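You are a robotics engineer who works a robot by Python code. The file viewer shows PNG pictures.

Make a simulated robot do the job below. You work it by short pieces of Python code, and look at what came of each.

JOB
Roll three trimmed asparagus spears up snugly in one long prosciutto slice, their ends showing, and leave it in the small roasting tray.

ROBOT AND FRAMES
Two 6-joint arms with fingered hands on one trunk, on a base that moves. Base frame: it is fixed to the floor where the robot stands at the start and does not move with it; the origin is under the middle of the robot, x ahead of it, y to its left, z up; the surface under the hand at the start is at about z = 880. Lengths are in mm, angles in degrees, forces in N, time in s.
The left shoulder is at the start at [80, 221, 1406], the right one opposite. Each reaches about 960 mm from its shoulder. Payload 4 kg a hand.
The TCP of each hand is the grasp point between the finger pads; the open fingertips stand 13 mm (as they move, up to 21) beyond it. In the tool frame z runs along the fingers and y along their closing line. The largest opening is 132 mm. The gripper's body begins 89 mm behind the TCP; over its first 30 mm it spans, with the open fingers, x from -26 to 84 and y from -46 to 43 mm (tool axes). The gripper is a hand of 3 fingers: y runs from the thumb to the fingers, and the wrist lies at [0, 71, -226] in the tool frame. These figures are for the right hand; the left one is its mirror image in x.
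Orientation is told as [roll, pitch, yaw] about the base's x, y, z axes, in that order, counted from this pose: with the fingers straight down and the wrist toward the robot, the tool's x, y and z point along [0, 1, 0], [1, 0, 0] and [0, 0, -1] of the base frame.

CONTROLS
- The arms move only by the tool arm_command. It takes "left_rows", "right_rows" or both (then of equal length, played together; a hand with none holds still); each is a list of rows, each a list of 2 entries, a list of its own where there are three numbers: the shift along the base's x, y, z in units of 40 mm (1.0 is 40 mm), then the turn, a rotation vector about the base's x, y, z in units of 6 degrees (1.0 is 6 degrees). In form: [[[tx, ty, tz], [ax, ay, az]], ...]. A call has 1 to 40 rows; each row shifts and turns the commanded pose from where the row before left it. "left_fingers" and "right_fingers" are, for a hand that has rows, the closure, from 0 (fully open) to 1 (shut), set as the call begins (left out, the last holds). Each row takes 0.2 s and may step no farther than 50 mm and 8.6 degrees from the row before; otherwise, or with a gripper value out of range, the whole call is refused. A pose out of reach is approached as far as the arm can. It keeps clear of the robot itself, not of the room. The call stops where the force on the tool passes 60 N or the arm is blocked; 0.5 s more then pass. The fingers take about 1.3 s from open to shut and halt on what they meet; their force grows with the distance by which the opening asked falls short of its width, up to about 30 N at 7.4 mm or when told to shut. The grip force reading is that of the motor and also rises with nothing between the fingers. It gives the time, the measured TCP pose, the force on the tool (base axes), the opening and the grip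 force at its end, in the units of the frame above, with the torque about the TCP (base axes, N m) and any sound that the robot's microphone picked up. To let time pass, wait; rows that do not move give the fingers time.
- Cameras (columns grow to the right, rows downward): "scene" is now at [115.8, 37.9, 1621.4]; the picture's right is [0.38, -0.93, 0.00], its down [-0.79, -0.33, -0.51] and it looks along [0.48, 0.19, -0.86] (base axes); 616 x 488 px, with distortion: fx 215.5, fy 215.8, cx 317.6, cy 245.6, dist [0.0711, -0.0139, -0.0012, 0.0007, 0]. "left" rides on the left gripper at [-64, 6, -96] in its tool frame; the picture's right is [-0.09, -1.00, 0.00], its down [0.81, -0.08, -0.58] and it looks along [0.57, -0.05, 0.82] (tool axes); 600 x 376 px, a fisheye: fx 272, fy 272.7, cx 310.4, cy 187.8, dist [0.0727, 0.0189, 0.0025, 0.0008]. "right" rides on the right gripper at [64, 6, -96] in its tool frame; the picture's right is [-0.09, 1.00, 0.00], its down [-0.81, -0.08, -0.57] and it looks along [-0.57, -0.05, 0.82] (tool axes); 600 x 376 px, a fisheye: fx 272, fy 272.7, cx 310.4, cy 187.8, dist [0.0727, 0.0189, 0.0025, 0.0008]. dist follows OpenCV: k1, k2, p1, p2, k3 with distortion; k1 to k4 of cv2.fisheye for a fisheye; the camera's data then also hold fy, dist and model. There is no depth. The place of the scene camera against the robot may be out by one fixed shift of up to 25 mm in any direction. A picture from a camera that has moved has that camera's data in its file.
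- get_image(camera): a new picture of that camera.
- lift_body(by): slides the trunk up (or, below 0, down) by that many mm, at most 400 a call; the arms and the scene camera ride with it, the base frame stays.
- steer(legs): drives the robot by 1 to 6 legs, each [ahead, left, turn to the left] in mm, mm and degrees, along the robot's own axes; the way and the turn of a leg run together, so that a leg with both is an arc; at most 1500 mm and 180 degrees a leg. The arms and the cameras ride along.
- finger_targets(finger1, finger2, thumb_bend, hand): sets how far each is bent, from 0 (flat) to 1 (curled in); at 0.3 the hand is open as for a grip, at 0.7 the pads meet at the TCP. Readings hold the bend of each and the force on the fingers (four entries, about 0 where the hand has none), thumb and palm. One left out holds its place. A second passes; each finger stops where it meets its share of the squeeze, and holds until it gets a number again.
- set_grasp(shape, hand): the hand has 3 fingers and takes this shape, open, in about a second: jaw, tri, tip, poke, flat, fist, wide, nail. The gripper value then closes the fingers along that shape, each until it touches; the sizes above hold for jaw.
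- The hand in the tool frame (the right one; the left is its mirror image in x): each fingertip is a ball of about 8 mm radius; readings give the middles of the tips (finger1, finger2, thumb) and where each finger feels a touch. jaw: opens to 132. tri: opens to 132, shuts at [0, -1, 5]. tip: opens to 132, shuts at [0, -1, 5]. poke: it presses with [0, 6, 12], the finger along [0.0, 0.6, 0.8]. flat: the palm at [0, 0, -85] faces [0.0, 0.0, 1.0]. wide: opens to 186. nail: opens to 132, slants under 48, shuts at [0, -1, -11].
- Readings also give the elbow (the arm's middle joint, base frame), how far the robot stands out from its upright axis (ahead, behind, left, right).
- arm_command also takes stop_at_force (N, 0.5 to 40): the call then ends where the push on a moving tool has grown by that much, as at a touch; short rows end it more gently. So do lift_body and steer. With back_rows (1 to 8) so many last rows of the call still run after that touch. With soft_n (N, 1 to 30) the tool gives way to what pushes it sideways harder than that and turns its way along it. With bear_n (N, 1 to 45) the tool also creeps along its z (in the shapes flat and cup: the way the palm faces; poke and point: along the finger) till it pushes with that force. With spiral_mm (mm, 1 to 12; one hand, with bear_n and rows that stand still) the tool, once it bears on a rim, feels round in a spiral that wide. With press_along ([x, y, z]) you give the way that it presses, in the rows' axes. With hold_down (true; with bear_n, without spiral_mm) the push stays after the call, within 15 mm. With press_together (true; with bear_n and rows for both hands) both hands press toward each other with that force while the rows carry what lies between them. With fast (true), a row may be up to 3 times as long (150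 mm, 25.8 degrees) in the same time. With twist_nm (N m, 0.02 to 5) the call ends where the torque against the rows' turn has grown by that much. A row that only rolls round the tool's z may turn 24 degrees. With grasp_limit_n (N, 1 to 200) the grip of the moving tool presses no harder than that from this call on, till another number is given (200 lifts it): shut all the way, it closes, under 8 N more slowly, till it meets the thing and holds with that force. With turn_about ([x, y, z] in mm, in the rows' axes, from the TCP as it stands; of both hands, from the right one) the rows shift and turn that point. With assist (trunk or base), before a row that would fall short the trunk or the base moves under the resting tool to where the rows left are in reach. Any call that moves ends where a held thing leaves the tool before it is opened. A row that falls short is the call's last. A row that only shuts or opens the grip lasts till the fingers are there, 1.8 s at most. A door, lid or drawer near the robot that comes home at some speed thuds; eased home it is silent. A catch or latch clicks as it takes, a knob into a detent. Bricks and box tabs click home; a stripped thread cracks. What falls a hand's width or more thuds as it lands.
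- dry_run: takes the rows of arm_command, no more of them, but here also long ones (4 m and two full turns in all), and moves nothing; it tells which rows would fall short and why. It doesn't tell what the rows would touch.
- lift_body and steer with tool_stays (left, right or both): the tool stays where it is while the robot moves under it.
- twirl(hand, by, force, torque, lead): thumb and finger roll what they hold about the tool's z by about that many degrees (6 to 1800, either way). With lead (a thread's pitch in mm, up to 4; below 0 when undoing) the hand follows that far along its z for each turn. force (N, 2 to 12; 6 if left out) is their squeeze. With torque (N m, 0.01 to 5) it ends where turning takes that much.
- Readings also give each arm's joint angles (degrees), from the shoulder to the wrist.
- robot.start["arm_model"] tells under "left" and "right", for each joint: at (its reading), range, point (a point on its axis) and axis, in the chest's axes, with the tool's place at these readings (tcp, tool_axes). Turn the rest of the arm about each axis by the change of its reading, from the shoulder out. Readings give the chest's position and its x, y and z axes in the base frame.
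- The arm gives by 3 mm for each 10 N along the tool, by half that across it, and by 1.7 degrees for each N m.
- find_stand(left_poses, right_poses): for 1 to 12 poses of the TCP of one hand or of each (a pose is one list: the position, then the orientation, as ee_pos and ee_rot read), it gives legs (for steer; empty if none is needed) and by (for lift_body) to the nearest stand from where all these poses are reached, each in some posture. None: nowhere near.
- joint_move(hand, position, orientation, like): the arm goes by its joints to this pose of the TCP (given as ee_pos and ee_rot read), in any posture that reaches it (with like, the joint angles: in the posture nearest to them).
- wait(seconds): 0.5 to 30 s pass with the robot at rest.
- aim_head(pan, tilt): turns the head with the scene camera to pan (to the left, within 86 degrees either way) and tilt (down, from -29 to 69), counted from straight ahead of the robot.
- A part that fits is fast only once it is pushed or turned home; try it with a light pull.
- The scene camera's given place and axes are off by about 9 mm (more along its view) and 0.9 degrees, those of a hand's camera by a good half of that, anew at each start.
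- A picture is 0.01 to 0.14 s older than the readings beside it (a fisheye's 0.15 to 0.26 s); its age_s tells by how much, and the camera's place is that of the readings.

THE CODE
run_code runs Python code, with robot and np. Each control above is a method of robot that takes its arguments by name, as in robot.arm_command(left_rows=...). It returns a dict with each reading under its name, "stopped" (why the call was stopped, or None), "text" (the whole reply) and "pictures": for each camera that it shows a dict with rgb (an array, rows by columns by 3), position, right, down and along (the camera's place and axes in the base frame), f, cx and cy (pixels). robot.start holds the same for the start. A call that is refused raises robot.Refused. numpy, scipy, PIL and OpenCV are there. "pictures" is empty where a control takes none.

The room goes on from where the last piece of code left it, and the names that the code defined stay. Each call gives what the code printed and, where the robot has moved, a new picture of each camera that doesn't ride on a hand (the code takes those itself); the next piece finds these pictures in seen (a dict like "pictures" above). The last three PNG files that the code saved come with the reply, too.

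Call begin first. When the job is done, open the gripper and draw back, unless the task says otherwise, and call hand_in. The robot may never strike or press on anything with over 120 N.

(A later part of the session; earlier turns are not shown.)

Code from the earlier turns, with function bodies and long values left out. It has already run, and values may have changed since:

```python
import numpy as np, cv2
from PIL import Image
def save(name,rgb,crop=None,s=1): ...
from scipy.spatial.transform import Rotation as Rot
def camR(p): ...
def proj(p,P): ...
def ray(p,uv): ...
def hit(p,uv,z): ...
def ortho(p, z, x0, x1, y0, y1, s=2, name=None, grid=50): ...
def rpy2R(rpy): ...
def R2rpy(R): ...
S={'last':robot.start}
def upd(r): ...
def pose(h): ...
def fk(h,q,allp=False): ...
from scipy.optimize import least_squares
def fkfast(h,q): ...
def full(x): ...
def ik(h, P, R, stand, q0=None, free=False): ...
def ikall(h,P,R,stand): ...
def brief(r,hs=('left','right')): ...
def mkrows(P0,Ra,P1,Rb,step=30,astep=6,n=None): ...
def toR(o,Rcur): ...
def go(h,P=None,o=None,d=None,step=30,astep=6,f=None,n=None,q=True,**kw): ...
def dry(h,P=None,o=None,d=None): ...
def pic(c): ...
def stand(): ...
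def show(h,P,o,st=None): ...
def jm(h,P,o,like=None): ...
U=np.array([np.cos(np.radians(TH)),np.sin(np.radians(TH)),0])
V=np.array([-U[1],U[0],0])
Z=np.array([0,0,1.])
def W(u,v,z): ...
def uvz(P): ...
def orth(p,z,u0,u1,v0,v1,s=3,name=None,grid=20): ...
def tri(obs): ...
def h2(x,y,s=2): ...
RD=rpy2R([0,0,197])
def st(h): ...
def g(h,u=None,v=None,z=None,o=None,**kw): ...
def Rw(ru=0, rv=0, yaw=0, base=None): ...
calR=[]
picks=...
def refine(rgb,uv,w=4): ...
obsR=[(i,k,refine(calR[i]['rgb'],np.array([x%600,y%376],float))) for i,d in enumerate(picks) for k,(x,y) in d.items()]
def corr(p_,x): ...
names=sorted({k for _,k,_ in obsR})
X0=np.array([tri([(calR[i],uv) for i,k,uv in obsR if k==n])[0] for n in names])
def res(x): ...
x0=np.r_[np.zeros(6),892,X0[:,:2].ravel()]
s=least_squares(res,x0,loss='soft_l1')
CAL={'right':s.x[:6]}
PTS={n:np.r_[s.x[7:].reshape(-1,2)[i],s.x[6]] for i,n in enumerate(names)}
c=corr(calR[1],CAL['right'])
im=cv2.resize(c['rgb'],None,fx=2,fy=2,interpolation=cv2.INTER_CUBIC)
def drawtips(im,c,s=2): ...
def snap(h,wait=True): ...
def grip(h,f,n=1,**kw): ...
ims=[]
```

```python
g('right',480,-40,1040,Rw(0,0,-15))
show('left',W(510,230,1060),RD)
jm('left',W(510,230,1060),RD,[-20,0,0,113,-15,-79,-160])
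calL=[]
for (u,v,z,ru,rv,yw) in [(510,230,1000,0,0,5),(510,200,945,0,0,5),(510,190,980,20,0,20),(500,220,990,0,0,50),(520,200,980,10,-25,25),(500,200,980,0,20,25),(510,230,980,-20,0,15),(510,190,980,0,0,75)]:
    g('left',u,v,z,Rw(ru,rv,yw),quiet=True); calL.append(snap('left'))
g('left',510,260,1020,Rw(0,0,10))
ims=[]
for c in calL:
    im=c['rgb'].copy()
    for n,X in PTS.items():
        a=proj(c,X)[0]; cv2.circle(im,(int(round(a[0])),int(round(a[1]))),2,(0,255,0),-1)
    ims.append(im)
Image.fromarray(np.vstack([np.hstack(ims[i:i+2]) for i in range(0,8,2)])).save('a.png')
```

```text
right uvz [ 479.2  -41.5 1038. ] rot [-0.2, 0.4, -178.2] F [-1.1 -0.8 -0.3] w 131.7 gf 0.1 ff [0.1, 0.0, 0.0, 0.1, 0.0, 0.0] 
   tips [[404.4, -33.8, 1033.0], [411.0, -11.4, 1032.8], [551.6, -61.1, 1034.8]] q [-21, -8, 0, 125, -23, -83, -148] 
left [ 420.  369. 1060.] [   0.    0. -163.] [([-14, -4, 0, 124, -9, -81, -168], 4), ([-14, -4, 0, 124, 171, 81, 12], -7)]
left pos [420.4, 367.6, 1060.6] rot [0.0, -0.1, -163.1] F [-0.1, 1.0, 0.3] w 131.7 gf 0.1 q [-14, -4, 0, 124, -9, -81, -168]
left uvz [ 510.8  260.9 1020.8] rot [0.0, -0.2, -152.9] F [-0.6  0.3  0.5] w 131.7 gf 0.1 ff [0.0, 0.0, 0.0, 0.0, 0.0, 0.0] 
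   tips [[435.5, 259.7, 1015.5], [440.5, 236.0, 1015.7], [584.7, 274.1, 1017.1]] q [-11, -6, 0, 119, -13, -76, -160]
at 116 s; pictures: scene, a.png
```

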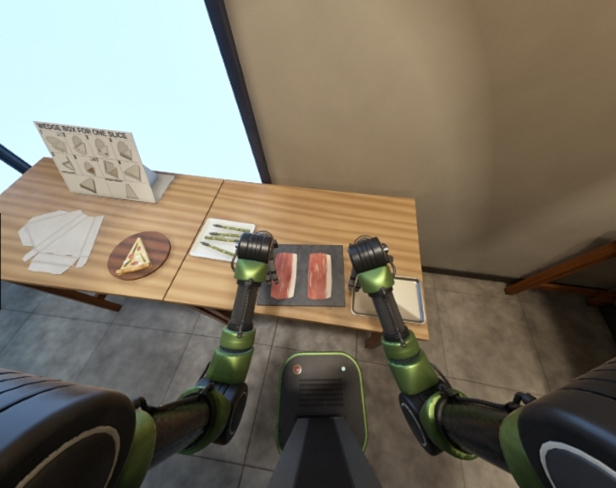

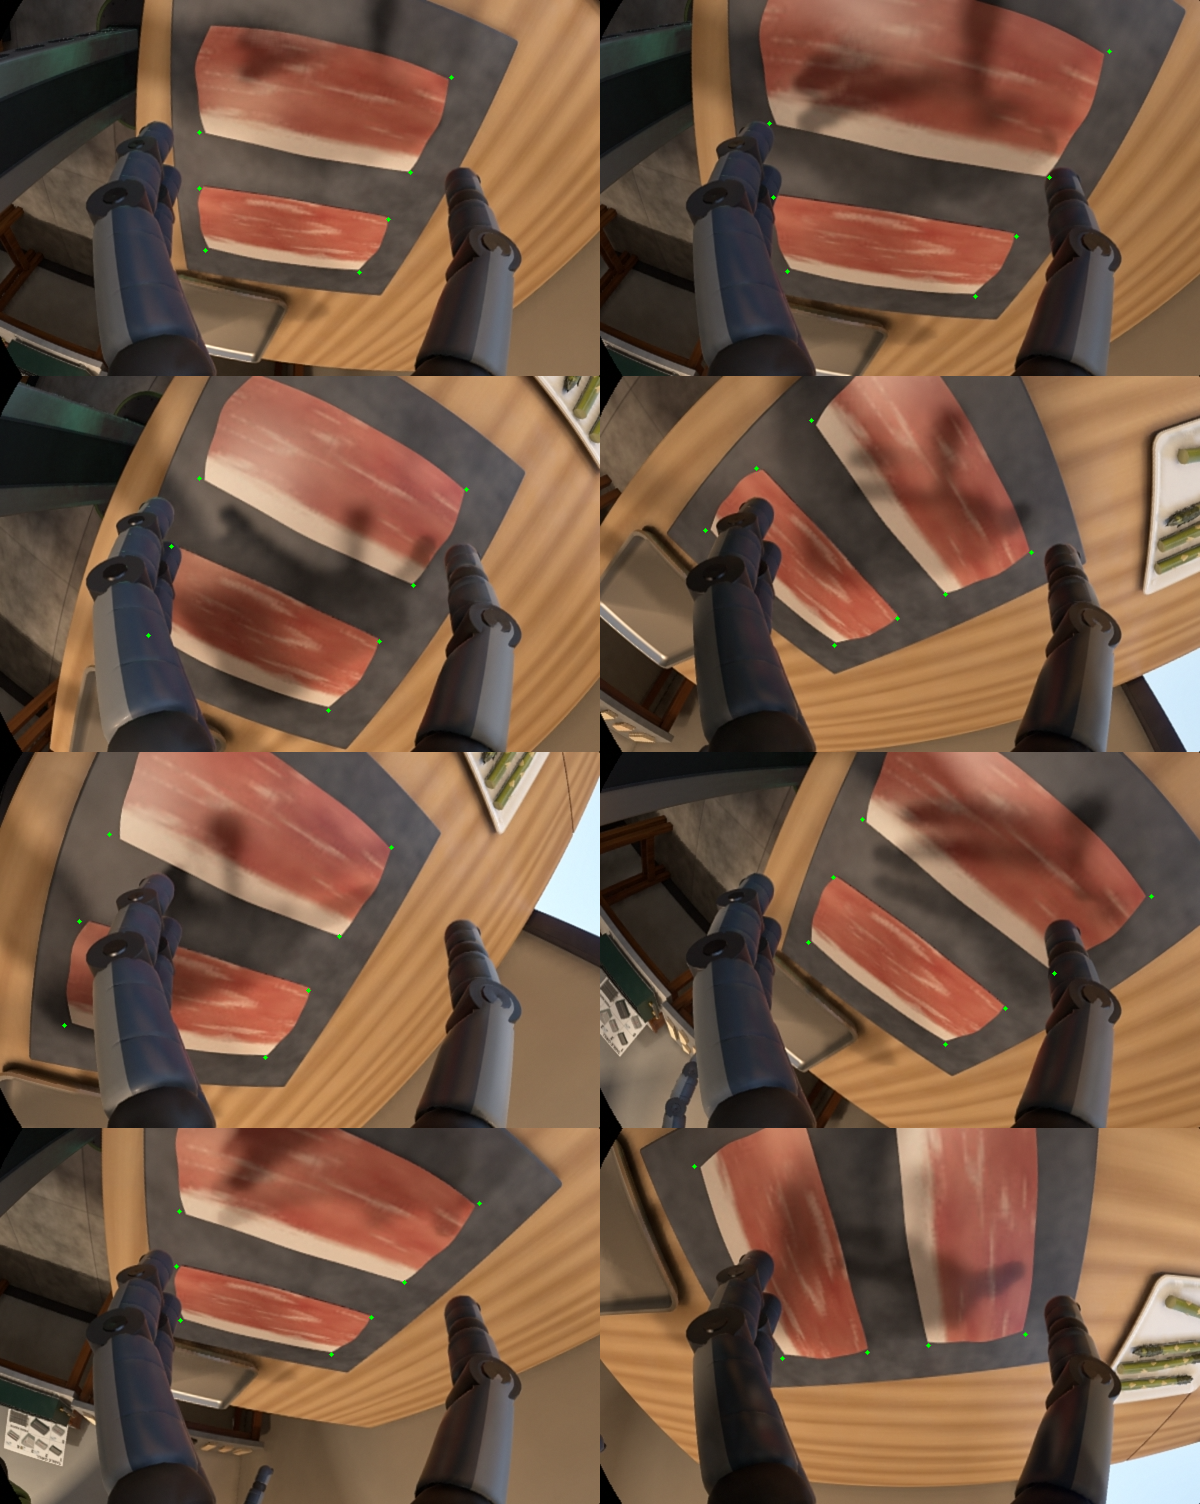

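```python
picksL=[dict(B4=(448,79),B2=(205,132),B1=(411,171),A3=(203,188),A4=(388,219),A2=(209,249),A1=(360,270)),
dict(B4=(1104,53),B2=(777,124),A4=(1015,236),A2=(791,269),A1=(976,293)),
dict(B4=(464,490),B2=(205,479),B1=(414,583),A4=(379,641),A1=(329,708)),
dict(B2=(817,424),B4=(1029,551),B1=(947,592),A4=(898,617),A1=(836,643),A3=(762,469)),
dict(B2=(120,837),B4=(391,848),B1=(340,935),A3=(88,922),A4=(309,990),A2=(72,1023),A1=(267,1055)),
dict(B2=(867,819),B4=(1147,897),A3=(836,877),A2=(812,941),A4=(1004,1008),A1=(946,1041)),
dict(B2=(186,1213),B4=(476,1204),B1=(404,1281),A4=(370,1316),A1=(332,1352)),
dict(A2=(701,1166),A4=(867,1351),A1=(786,1356),B1=(930,1343),B4=(1024,1332))]
obsL=[(i,k,refine(calL[i]['rgb'],np.array([x%600,y%376],float))) for i,d in enumerate(picksL) for k,(x,y) in d.items()]
def res2(x):
    X=np.c_[x[13:].reshape(-1,2),np.full(len(names),x[12])]
    cs=[corr(c,x[:6]) for c in calR]; cl=[corr(c,x[6:12]) for c in calL]
    return np.r_[np.concatenate([proj(cs[i],X[names.index(k)])[0]-uv for i,k,uv in obsR]),np.concatenate([proj(cl[i],X[names.index(k)])[0]-uv for i,k,uv in obsL]),x[:3]/8,x[3:6],x[6:9]/8,x[9:12]]
s2=least_squares(res2,np.r_[s.x[:6],np.zeros(6),s.x[6:]],loss='soft_l1'); print(s2.x[:13].round(2),np.std(s2.fun))
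CAL={'right':s2.x[:6],'left':s2.x[6:12]}
PTS={n:np.r_[s2.x[13:].reshape(-1,2)[i],s2.x[12]] for i,n in enumerate(names)}
for n in names: print(n,uvz(PTS[n]).round(1))
c=corr(calL[1],CAL['left']); im=cv2.resize(c['rgb'],None,fx=2,fy=2,interpolation=cv2.INTER_CUBIC); drawtips(im,c); Image.fromarray(im).save('a.png')
orth(corr(calR[1],CAL['right']),892.5,380,660,0,190,4,'b.png')
```

```text
[-1.1400e+00  1.2800e+00  7.5100e+00 -7.0000e-02  2.2000e-01 -5.1000e-01
 -7.9000e-01  7.0000e-01 -5.4200e+00  1.7000e-01  1.2000e-01 -1.4000e-01
  8.9255e+02] 0.7659355794144097
A1 [603.   41.  892.5]
A2 [420.   46.7 892.5]
A3 [420.2 134.8 892.5]
A4 [608.3 128.7 892.5]
B1 [609.1 185.9 892.5]
B2 [424.1 192.4 892.5]
B4 [611.5 274.5 892.5]
at 116 s; pictures: a.png, b.png
```

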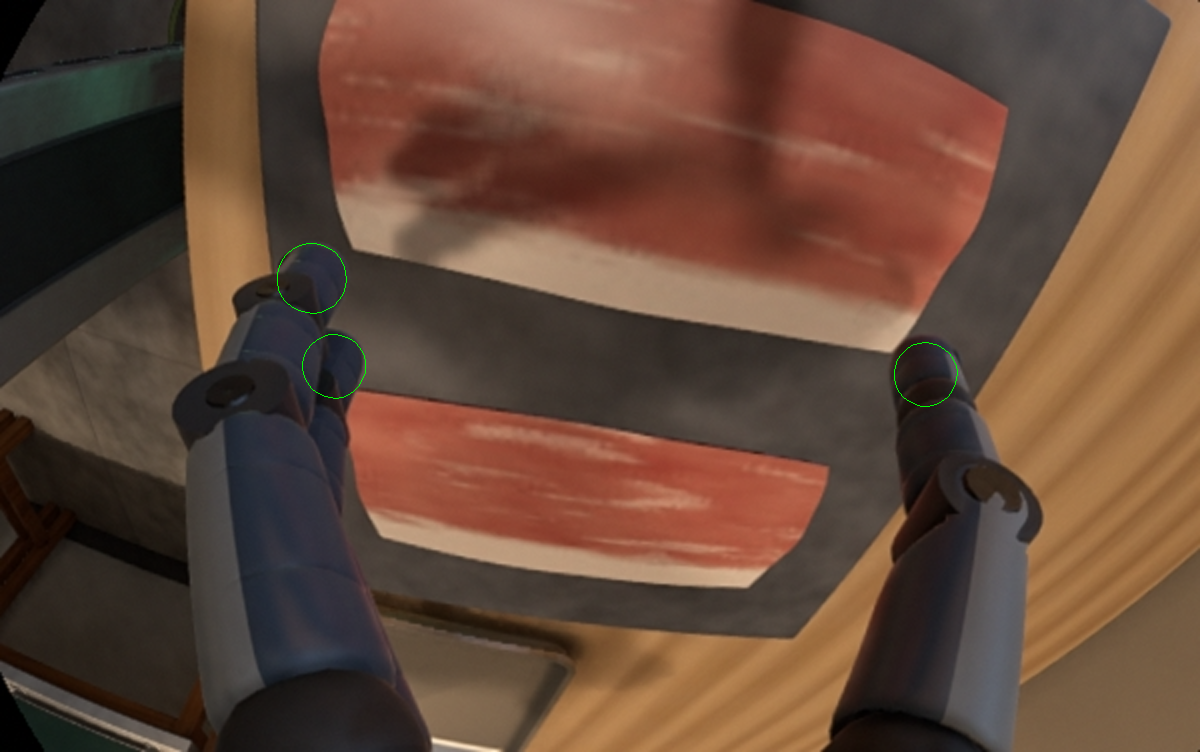

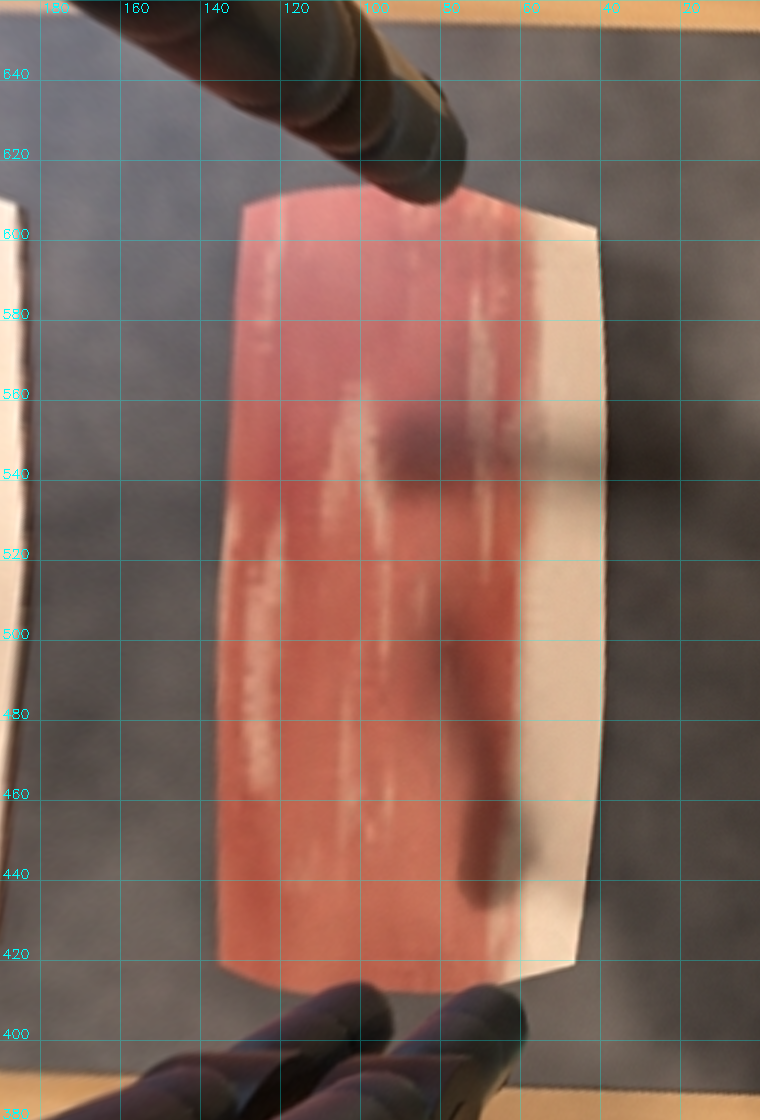

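```python
ZS=892.5
g('left',470,235,955,Rw(-30,0,10))
g('right',431,88,960,Rw(0,2,0),f=0.7)
g('right',z=911)
r=upd(robot.arm_command(right_rows=[[[0,0,0],[0,0,0]]]*8,bear_n=2)); st('right')
def both(name='a.png',s=1.0):
    a=snap('right'); b=snap('left',False); S['R'],S['L']=a,b
    im=np.hstack([a['rgb'],b['rgb']])
    if name: save(name,im,None,s)
    return im
ims=[both(None)]
for f in (0.8,0.9):
    grip('right',f,n=4,bear_n=2,grasp_limit_n=4); st('right'); ims.append(both(None))
save('a.png',np.vstack(ims))
```

```text
left uvz [471.2 235.  955. ] rot [29.9, 0.3, -153.1] F [-0.  -0.1  0.1] w 131.7 gf 0.0 ff [0.0, 0.0, 0.0, 0.1, 0.1, 0.1] 
   tips [[396.7, 229.8, 943.7], [401.1, 209.3, 956.0], [545.5, 246.3, 952.4]] q [5, -18, 0, 114, 25, -53, -172] 
right uvz [432.1  89.6 961.8] rot [0.4, -2.0, -163.0] F [-0.7 -0.5  0.3] w 41.5 gf 4.6 ff [0.0, 0.1, 0.1, 0.1, 0.0, 0.0] 
   tips [[404.3, 78.0, 957.3], [402.0, 102.1, 957.3], [461.8, 90.0, 957.8]] q [-42, -7, 0, 111, -26, -76, -138] 
right uvz [430.5  88.6 910.7] rot [0.4, -2.1, -163.0] F [-0.4 -0.2  0.3] w 39.9 gf 0.2 ff [0.0, 0.0, 0.0, 0.1, 0.0, 0.0] 
   tips [[403.1, 76.5, 906.5], [403.0, 100.8, 906.1], [459.0, 88.8, 906.5]] q [-42, -8, 0, 103, -27, -68, -134] 
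right uvz [430.8  88.5 908.1] rot [0.3, -1.8, -162.9] F [-0.   0.3  4.1] w 39.8 gf 0.1 ff [0.0, 0.0, 0.1, 0.1, 0.0, 0.0] 
   tips [[403.5, 76.3, 903.7], [403.3, 100.6, 903.4], [459.3, 88.7, 904.0]] q [-42, -8, 0, 102, -27, -67, -133] 
right uvz [430.3  88.5 907.9] rot [0.4, -2.0, -162.9] F [-1.2 -0.7  2.2] w 27.1 gf 0.0 ff [0.0, 0.0, 0.0, 0.0, 0.1, 0.0] 
   tips [[408.1, 76.3, 902.6], [409.3, 100.5, 903.3], [452.6, 88.4, 903.3]] q [-42, -8, 0, 102, -27, -67, -133] 
right uvz [430.3  87.7 908. ] rot [0.3, -1.9, -163.0] F [ 0.2 -1.   5.6] w 11.8 gf 0.0 ff [0.0, 0.1, 0.1, 0.1, 0.0, 0.0] 
   tips [[416.9, 75.3, 903.4], [415.5, 99.4, 902.4], [444.7, 87.3, 903.3]] q [-42, -8, 0, 102, -27, -67, -133]
at 128 s; pictures: scene, a.png
```

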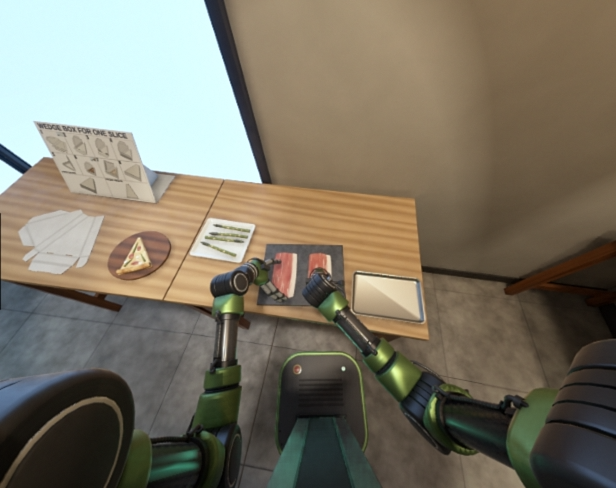

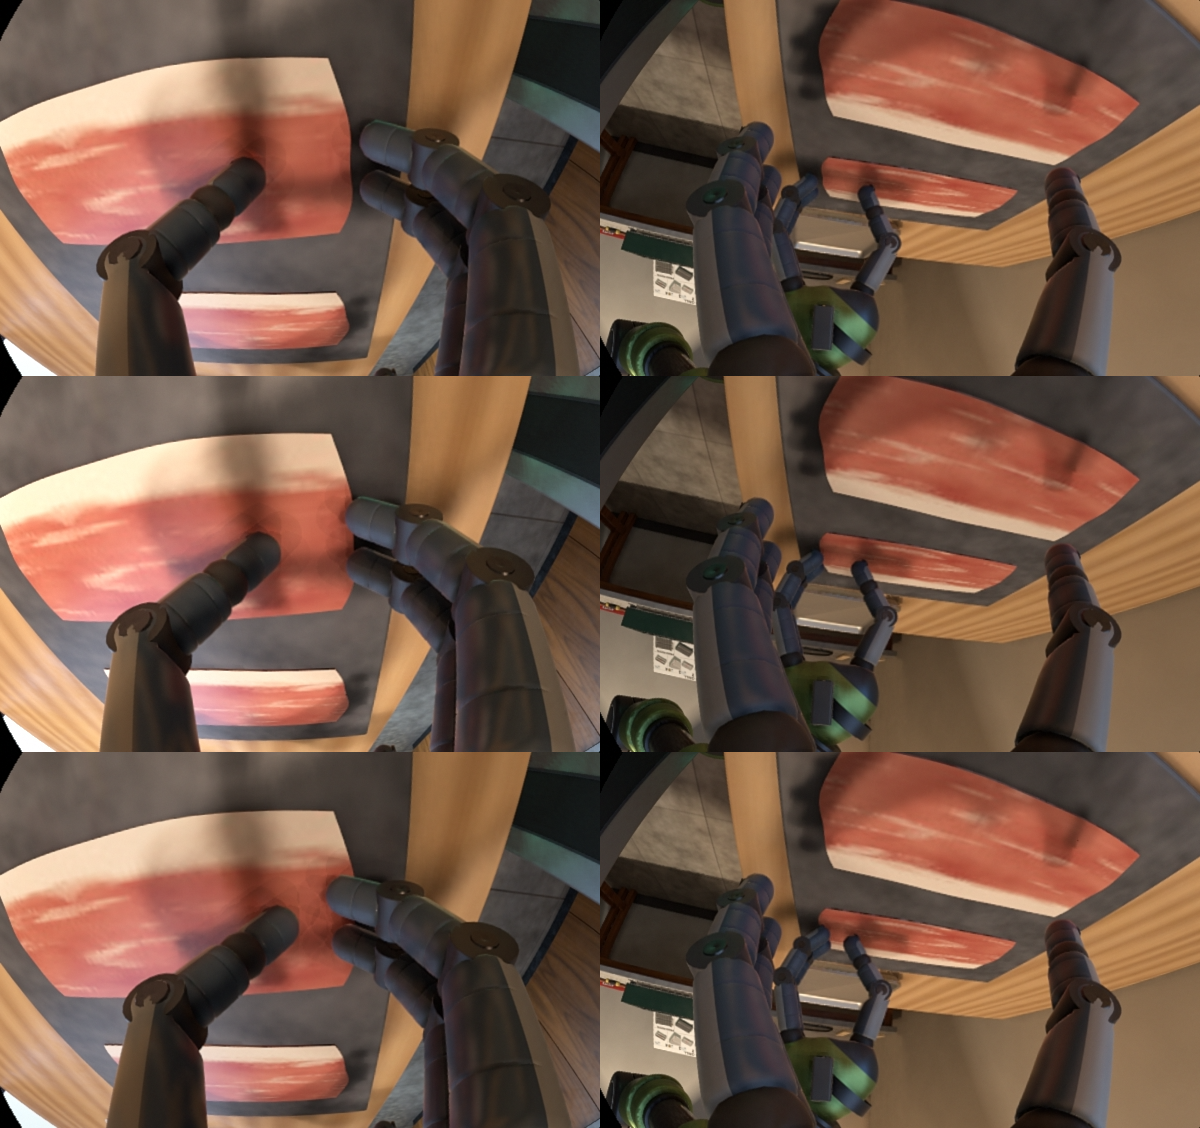

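```python
r=upd(robot.wait(seconds=1)); print('\n'.join(l for l in r['text'].split('\n') if l.startswith('right')))
a=snap('right'); im=cv2.resize(a['rgb'],None,fx=3,fy=3,interpolation=cv2.INTER_CUBIC); drawtips(im,a,3); Image.fromarray(im[100:800,500:1500]).save('a.png')
b=snap('left'); save('b.png',b['rgb'][::-1,::-1].copy(),(270,130,440,250),6)
```

```text
right_ee_pos: [385.8, 210.2, 908.2]
right_ee_rot: [0.3, -1.9, -162.9]
right_ft_force: [-2.1, -1.1, 5.3]
right_mean force: [-1.36, -1.08, 4.27]
right_torque: [0.0, -0.03, -0.02]
right_width: 13.6
right_finger_force: 0.3
right_shape: jaw
right_bend: [0.66, 0.66, 0.66]
right_finger forces: [0.0, 0.1, 0.1, 0.0, 0.0, 0.1]
right_fingertips: [[12.4, 13.3, 5.1], [-11.8, 14.7, 5.9], [0.6, -16.3, 3.8]]
right_joint angles: [-42.0, -7.6, 0.0, 102.4, -27.0, -67.3, -133.3]
right_elbow: [148.6, -104.6, 1146.6]
at 130 s; pictures: scene, a.png, b.png
```

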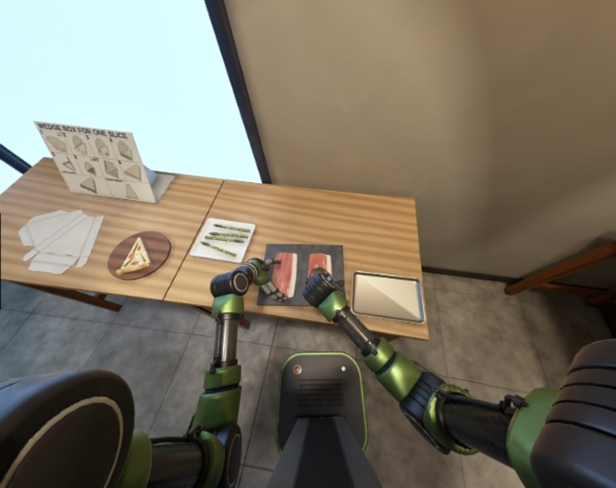

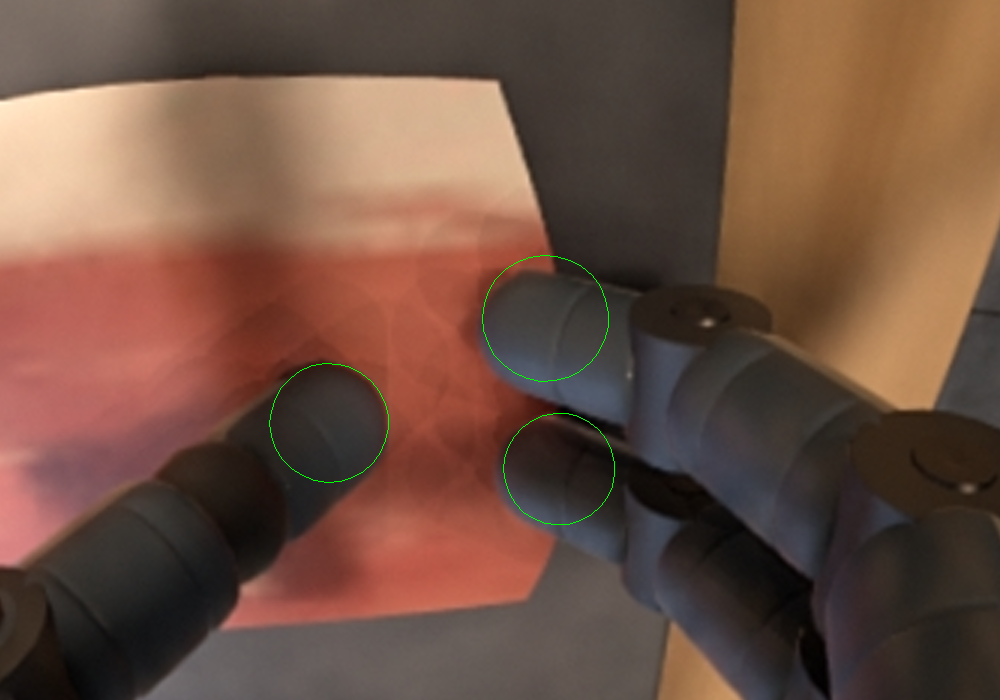

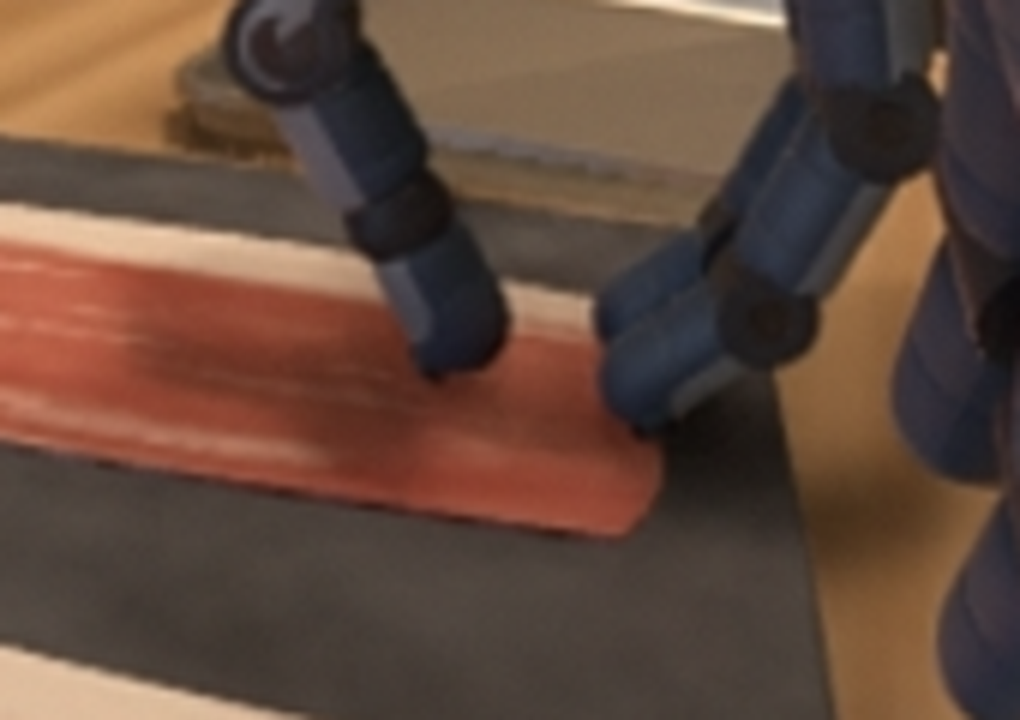

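```python
g('right',z=915,step=3)
a=snap('right'); save('c.png',a['rgb'],None,1.5)
g('right',470,88,975,RD,f=0.75)
dry('left',W(470,135,975),Rw(-50,0,0))
show('left',W(470,135,975),Rw(-50,0,0))
show('left',W(470,135,975),Rw(-50,0,20))
show('left',W(470,150,975),Rw(-40,0,20))
```

```text
right uvz [431.   88.5 914. ] rot [0.4, -2.1, -163.0] F [0.4 0.5 0.4] w 12.9 gf 0.0 ff [0.0, 0.0, 0.0, 0.0, 0.0, 0.1] 
   tips [[417.5, 76.0, 909.5], [416.1, 100.2, 908.6], [447.1, 87.8, 909.6]] q [-42, -8, 0, 103, -27, -68, -134] 
right uvz [468.2  89.  974.9] rot [-0.2, -0.1, -163.0] F [-0.1  1.1 -0.9] w 31.1 gf 0.0 ff [0.0, 0.0, 0.0, 0.0, 0.1, 0.1] 
   tips [[443.5, 77.1, 969.4], [444.9, 101.1, 968.9], [494.1, 89.5, 971.0]] q [-38, -4, 0, 109, -24, -74, -141] 
left hand would fall short: row 2, 3 (row 2: joint 6 at its end (1 is at the shoulder); short by 32.0 mm and 8.0 degrees; another posture of the arm reaches the last pose; with assist the robot looks for a place from which the rows are in reach)
left fingertips at the last pose, as now bent (base frame): [[338.0, 248.0, 963.0], [342.0, 233.0, 981.0], [482.0, 285.0, 972.0]]
left [410. 267. 975.] [  50.   -0. -163.] [([0, -15, 0, 106, -131, 51, 1], 33), ([0, -15, 0, 106, 49, -51, -179], -7)]
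left [410. 267. 975.] [  50.    0. -143.] [([-9, -23, 0, 112, 23, -31, -145], 27), ([-9, -23, 0, 112, -157, 31, 35], 7)]
left [406. 281. 975.] [  40.    0. -143.] [([-11, -22, 0, 116, 8, -41, -137], 31), ([-11, -22, 0, 116, -172, 41, 43], -8)]
at 133 s; pictures: scene, c.png
```

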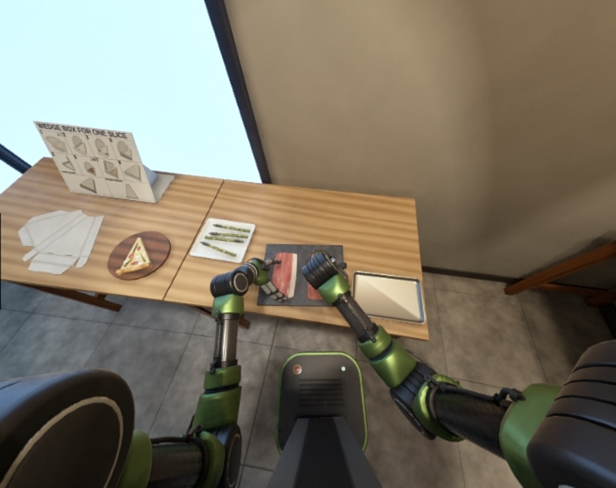

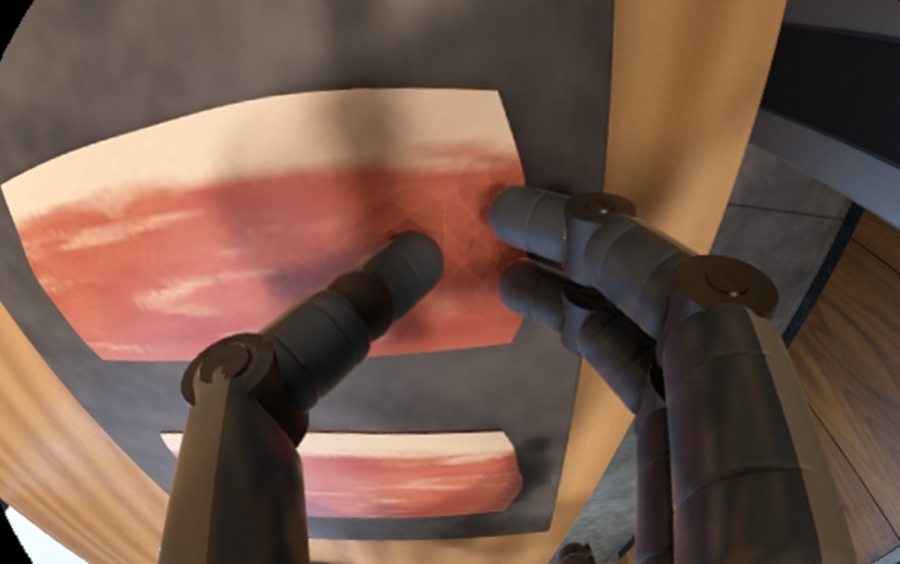

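```python
g('right',450,88,940,Rw(0,1,0),f=0.65)
g('right',z=911)
r=upd(robot.arm_command(right_rows=[[[0,0,0],[0,0,0]]]*8,bear_n=4)); st('right')
def view2():
    a=snap('right'); b=snap('left',False); S['R'],S['L']=a,b
    return np.hstack([a['rgb'],cv2.resize(b['rgb'][::-1,::-1][120:245,220:420],(600,376),interpolation=cv2.INTER_CUBIC)])
ims=[view2()]
grip('right',1.0,n=10,bear_n=4,grasp_limit_n=5); st('right'); ims.append(view2())
g('right',z=uvz(pose('right')[0])[2]+12,step=3); ims.append(view2())
save('a.png',np.vstack(ims))
```

```text
right uvz [450.3  87.5 939.8] rot [-0.1, -0.8, -163.0] F [0.  0.4 1.2] w 44.9 gf 0.0 ff [0.1, 0.0, 0.1, 0.1, 0.1, 0.1] 
   tips [[419.0, 75.5, 934.5], [420.0, 100.2, 933.9], [481.4, 87.2, 935.3]] q [-40, -6, 0, 106, -26, -70, -137] 
right uvz [451.   88.2 909.7] rot [-0.1, -0.9, -163.0] F [-0.9 -0.1  0.6] w 44.4 gf 0.1 ff [0.0, 0.0, 0.0, 0.1, 0.0, 0.0] 
   tips [[419.7, 76.2, 904.5], [420.7, 100.9, 903.9], [482.1, 87.9, 905.1]] q [-40, -6, 0, 101, -27, -66, -135] 
right uvz [451.5  89.1 908.3] rot [-0.2, -0.6, -162.9] F [0.1 0.7 2.9] w 46.5 gf 0.1 ff [0.0, 0.0, 0.0, 0.0, 0.0, 0.0] 
   tips [[420.5, 77.4, 903.3], [421.2, 100.8, 904.2], [482.6, 88.9, 903.9]] q [-40, -6, 0, 101, -27, -65, -135] 
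right uvz [452.3  88.8 907. ] rot [-0.2, -0.7, -163.0] F [-1.5 -0.4  1.9] w 9.6 gf 4.8 ff [0.0, 0.1, 0.0, 0.0, 0.0, 0.0] 
   tips [[451.9, 76.7, 902.6], [450.9, 101.2, 903.0], [473.5, 88.5, 903.2]] q [-40, -6, 0, 100, -27, -65, -135] 
right uvz [451.3  88.6 913.8] rot [-0.1, -0.9, -163.1] F [-0.5 -0.3 -0.2] w 0.2 gf 0.0 ff [0.0, 0.1, 0.0, 0.1, 0.0, 0.1] 
   tips [[452.0, 76.4, 909.1], [452.5, 101.3, 909.0], [465.2, 88.2, 909.8]] q [-40, -6, 0, 102, -26, -66, -135] STOP stopped in row 4 (right hand): the held thing left the tool; the commanded pose is now the measured one
at 142 s; pictures: scene, a.png
```

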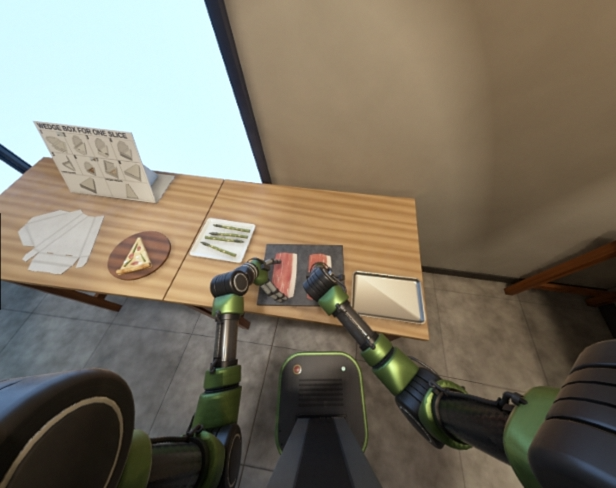

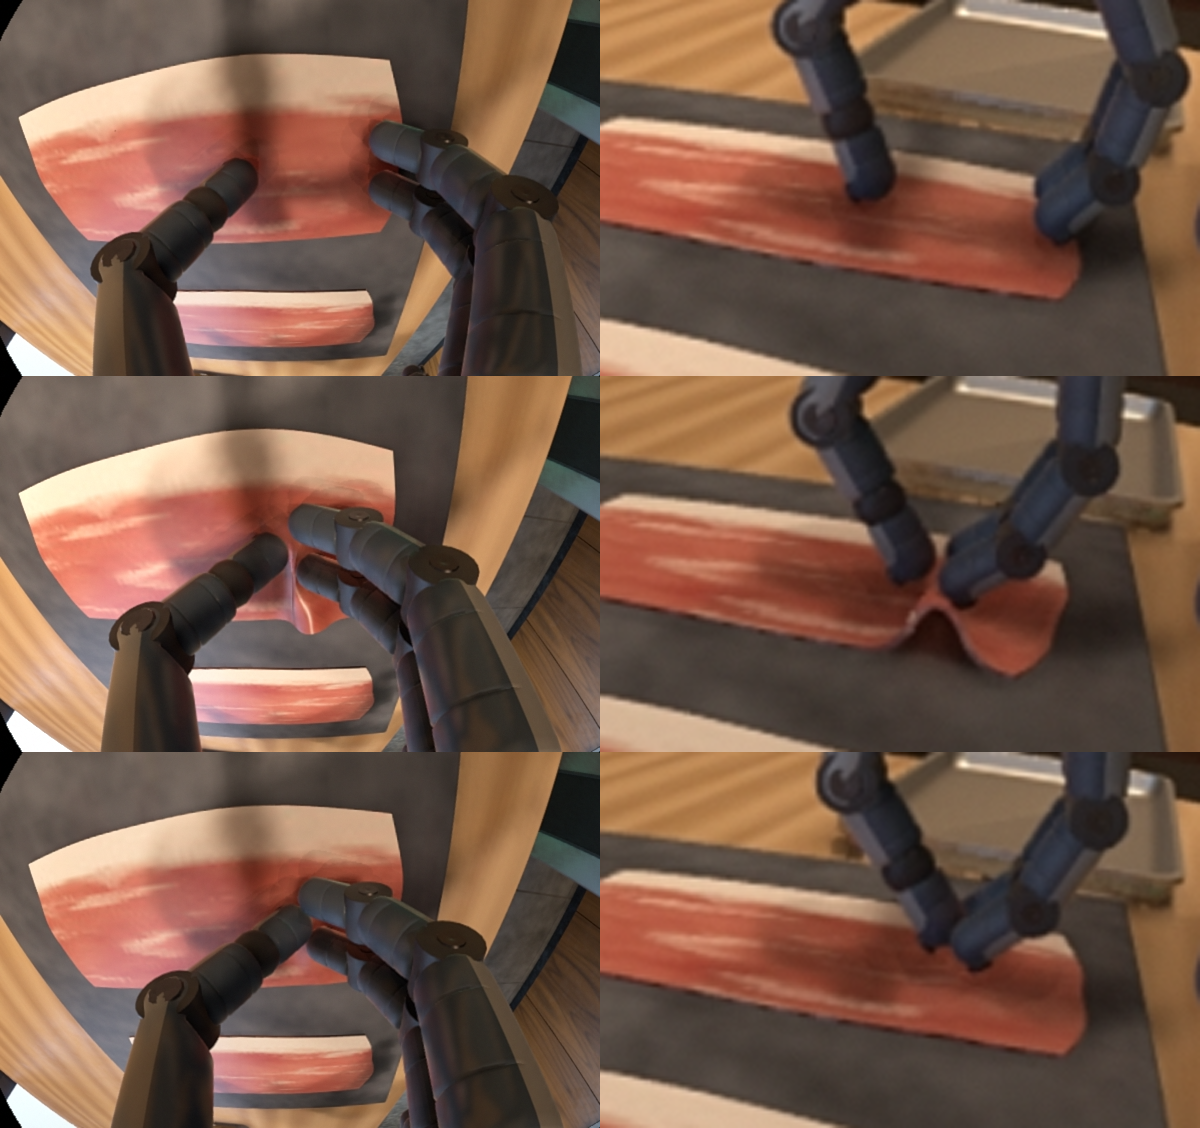

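```python
g('right',470,88,950,RD,f=0.5,grasp_limit_n=200)
ims=[]
for b in (0.0,0.15,0.3,0.45,0.6,0.7,0.85,1.0):
    r=upd(robot.finger_targets(finger1=b,finger2=b,thumb_bend=b if b<.75 else 0.3,hand='right')); r=upd(robot.wait(seconds=.5))
    print(b,r['right_fingertips'],r['right_bend'])
    L=snap('left',False); ims.append(cv2.resize(L['rgb'][::-1,::-1][20:200,200:440],(600,450),interpolation=cv2.INTER_CUBIC))
upd(robot.set_grasp(shape='jaw',hand='right'))
save('a.png',np.vstack([np.hstack(ims[i:i+2]) for i in range(0,8,2)]),None,0.8)
```

```text
right uvz [469.8  87.7 950.4] rot [-0.2, 0.0, -162.8] F [ 0.4  0.5 -0.3] w 65.6 gf 0.1 ff [0.0, 0.0, 0.0, 0.0, 0.0, 0.1] 
   tips [[429.2, 76.0, 945.3], [429.3, 99.7, 944.9], [512.1, 88.1, 945.6]] q [-38, -4, 0, 106, -25, -70, -139] 
0.0 [[11.8, 103.4, -11.8], [-11.8, 104.6, -13.5], [0.8, -104.8, -15.1]] [0.01, 0.0, 0.02]
0.15 [[11.8, 89.6, -2.9], [-11.9, 90.8, -3.0], [-0.4, -89.4, -3.6]] [0.15, 0.12, 0.21]
0.3 [[11.8, 73.9, 5.3], [-11.8, 73.4, 5.5], [0.2, -75.3, 4.2]] [0.3, 0.3, 0.3]
0.45 [[12.2, 49.0, 5.2], [-12.1, 48.7, 4.6], [0.2, -50.0, 4.1]] [0.45, 0.45, 0.45]
0.6 [[12.3, 25.2, 6.2], [-12.1, 24.5, 5.7], [0.4, -25.2, 3.5]] [0.6, 0.6, 0.6]
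0.7 [[12.1, 8.1, 4.9], [-12.1, 7.8, 4.7], [0.6, -9.7, 3.5]] [0.7, 0.7, 0.7]
0.85 [[12.6, -13.7, -16.0], [-12.0, -13.5, -17.1], [0.7, -75.8, 3.7]] [0.85, 0.85, 0.3]
1.0 [[11.7, -22.1, -44.3], [-12.0, -20.8, -44.1], [0.7, -75.8, 3.7]] [1.0, 1.0, 0.3]
at 158 s; pictures: scene, a.png
```

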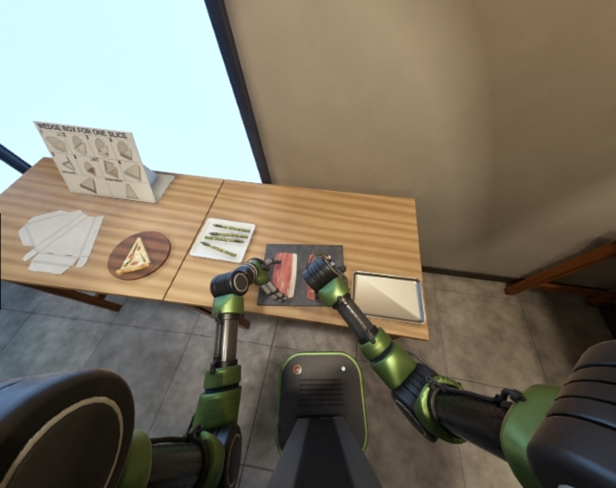

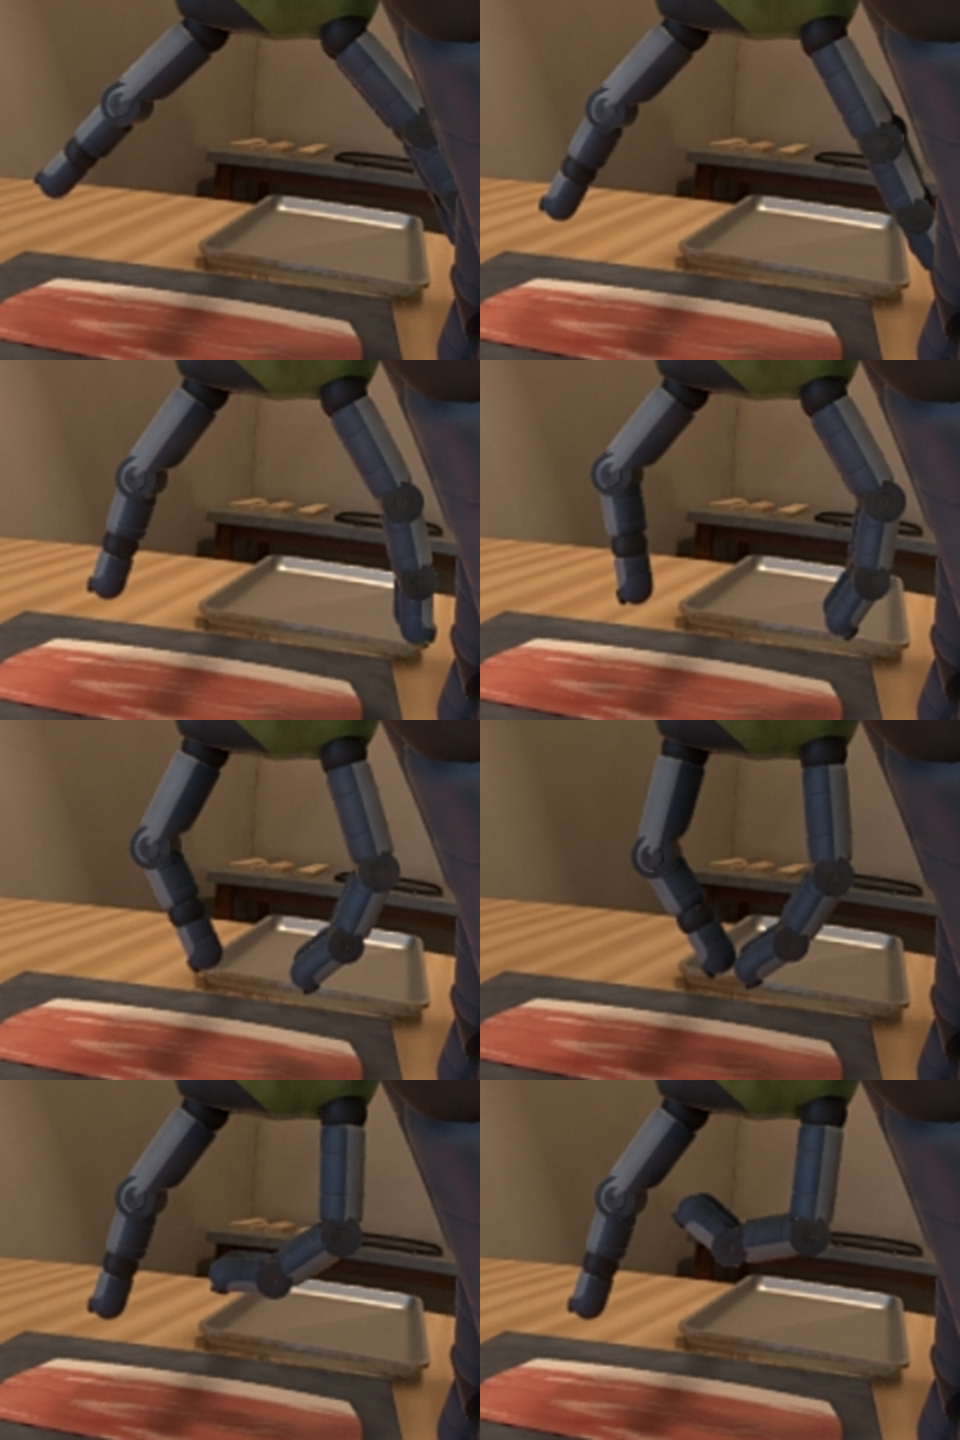

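```python
g('right',457,88,935,Rw(0,1,0),f=0.56)
g('right',z=911)
r=upd(robot.arm_command(right_rows=[[[0,0,0],[0,0,0]]]*10,bear_n=5)); st('right')
ims=[view2()]
grip('right',0.8,n=5,bear_n=5,grasp_limit_n=12); st('right'); ims.append(view2())
save('a.png',np.vstack(ims))
```

```text
right uvz [456.3  89.6 935.9] rot [0.4, -1.1, -162.9] F [ 0.3 -1.3 -0.6] w 79.2 gf 0.7 ff [0.1, 0.0, 0.0, 0.0, 0.0, 0.1] 
   tips [[409.0, 77.7, 931.7], [408.3, 101.6, 931.9], [505.3, 90.1, 930.6]] q [-40, -5, 0, 104, -26, -70, -138] 
right uvz [456.7  89.6 909.6] rot [0.4, -1.1, -162.9] F [0.4 0.2 0.9] w 57.5 gf 0.0 ff [0.0, 0.1, 0.0, 0.1, 0.1, 0.1] 
   tips [[420.8, 77.8, 905.9], [419.6, 101.9, 905.0], [494.4, 88.8, 905.5]] q [-40, -5, 0, 100, -26, -66, -136] 
right uvz [457.3  88.7 907.5] rot [0.3, -0.6, -163.2] F [-1.1 -1.3  5.2] w 57.5 gf 0.1 ff [0.0, 0.1, 0.1, 0.0, 0.0, 0.0] 
   tips [[420.2, 77.2, 902.5], [420.3, 101.2, 902.6], [495.0, 87.7, 903.7]] q [-40, -5, 0, 100, -27, -65, -135] 
right uvz [457.4  88.1 905.6] rot [0.3, -1.0, -162.9] F [-0.2  0.5  4.6] w 22.2 gf 1.9 ff [0.0, 0.1, 0.0, 0.0, 0.1, 0.0] 
   tips [[444.0, 75.8, 901.7], [440.8, 100.0, 901.2], [473.0, 87.6, 903.5]] q [-39, -5, 0, 99, -27, -65, -135]
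at 164 s; pictures: scene, a.png
```

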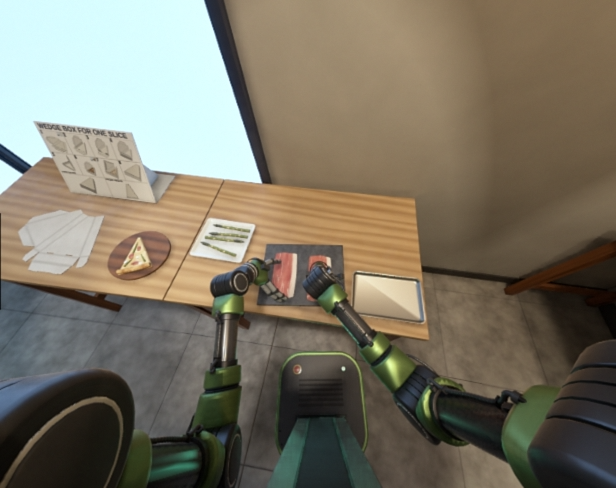

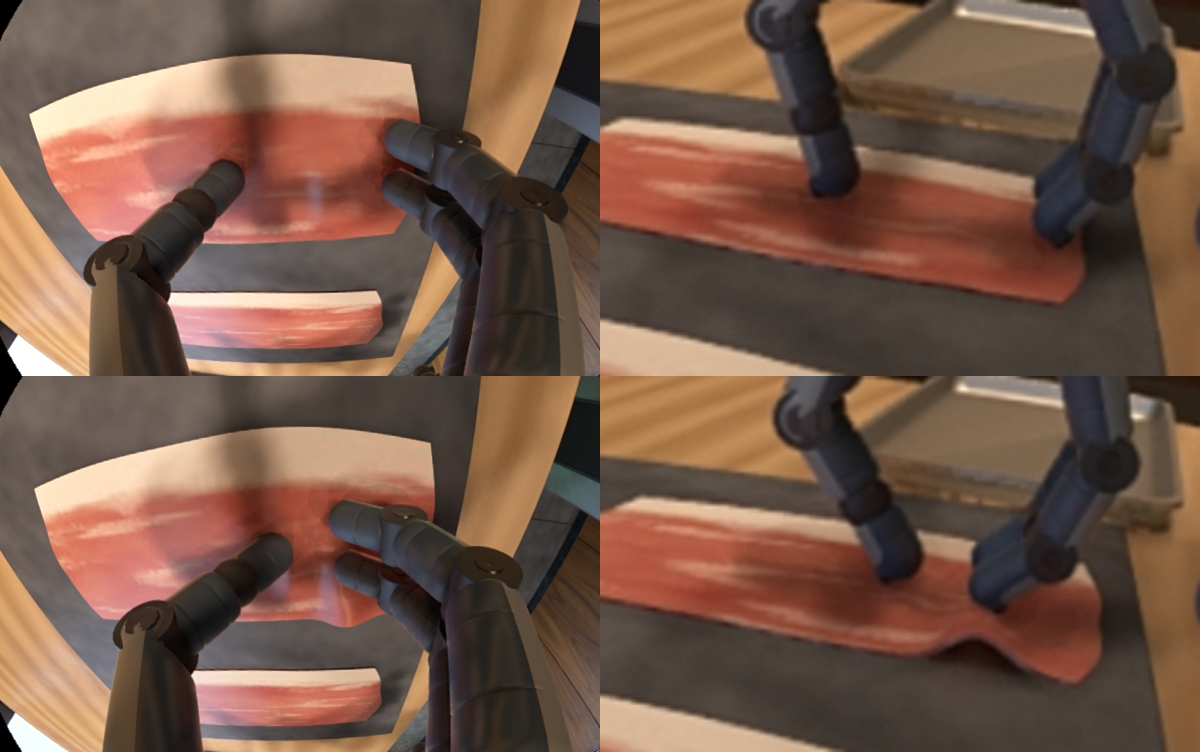

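```python
g('right',z=925,step=5)
g('right',500,88,945,Rw(0,0,0),f=0.0,grasp_limit_n=200)
a=snap('right'); orth(a,ZS,380,660,0,190,3,'b.png')
g('right',494,88,912)
r=upd(robot.arm_command(right_rows=[[[0,0,0],[0,0,0]]]*10,bear_n=3)); st('right')
ims=[view2()]
grip('right',0.15,n=5,bear_n=3,grasp_limit_n=12); st('right'); ims.append(view2())
grip('right',0.3,n=5,bear_n=3,grasp_limit_n=12); st('right'); ims.append(view2())
save('a.png',np.vstack(ims))
```

```text
right uvz [457.4  89.6 913. ] rot [0.3, -1.0, -162.9] F [-1.3 -0.8  0.5] w 24.6 gf 0.0 ff [0.0, 0.0, 0.0, 0.0, 0.1, 0.0] 
   tips [[435.8, 77.4, 907.8], [435.8, 101.4, 908.1], [479.1, 89.3, 908.3]] q [-40, -5, 0, 100, -26, -66, -136] STOP stopped in row 4 (right hand): the held thing left the tool; the commanded pose is now the measured one
right uvz [499.2  87.8 942. ] rot [-0.2, -0.1, -162.9] F [-0.   0.3 -0.4] w 129.5 gf 0.2 ff [0.1, 0.0, 0.0, 0.0, 0.0, 0.0] 
   tips [[428.2, 75.5, 936.3], [427.0, 99.1, 936.6], [574.4, 87.4, 938.1]] q [-35, -1, 0, 101, -24, -68, -142] 
   !! short by 3.1
clock: 166.6
left_ee_pos: [381.6, 362.8, 955.1]
left_ee_rot: [29.8, 0.3, -153.1]
left_ft_force: [0.1, -0.6, -0.1]
left_torque: [0.03, 0.02, 0.02]
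left_width: 131.7
left_finger_force: 0.1
left_shape: jaw
left_bend: [0.3, 0.3, 0.3]
left_finger forces: [0.0, 0.1, 0.0, 0.1, 0.1, 0.0]
left_fingertips: [[-12.1, 74.3, 5.6], [12.2, 73.5, 5.4], [-0.1, -75.1, 3.4]]
left_joint angles: [5.3, -18.3, 0.0, 114.0
right uvz [493.5  86.9 913.7] rot [-0.1, 0.0, -163.0] F [-0.7 -0.4  0.7] w 131.1 gf 0.1 ff [0.1, 0.0, 0.1, 0.0, 0.0, 0.0] 
   tips [[419.9, 75.1, 908.6], [419.2, 99.4, 908.6], [568.7, 86.4, 909.9]] q [-36, -2, 0, 97, -25, -63, -139] 
right uvz [493.7  87.5 906. ] rot [-0.2, -0.1, -162.9] F [0.2 0.4 4.4] w 131.1 gf 0.1 ff [0.0, 0.0, 0.1, 0.0, 0.0, 0.0] 
   tips [[420.1, 75.6, 901.0], [419.3, 99.9, 901.1], [568.8, 87.1, 902.1]] q [-36, -1, 0, 95, -25, -62, -138] 
right uvz [494.   87.5 907.3] rot [-0.2, -0.1, -162.9] F [-1.1  0.3  4. ] w 99.1 gf 2.4 ff [0.1, 0.0, 0.1, 0.0, 0.0, 0.0] 
   tips [[438.9, 75.0, 901.3], [436.7, 98.3, 901.4], [549.2, 88.1, 902.3]] q [-36, -1, 0, 96, -25, -62, -138] 
right uvz [492.9  86.7 907.7] rot [-0.2, -0.5, -163.0] F [-0.4 -0.6 -0.1] w 91.9 gf 0.1 ff [0.0, 0.1, 0.0, 0.0, 0.0, 0.0] 
   tips [[435.8, 75.5, 903.0], [437.3, 98.4, 903.5], [547.7, 86.8, 902.2]] q [-36, -1, 0, 96, -25, -63, -138] STOP stopped in row 5 (right hand): the held thing left the tool; the commanded pose is now the measured one
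at 175 s; pictures: scene, b.png, a.png
```

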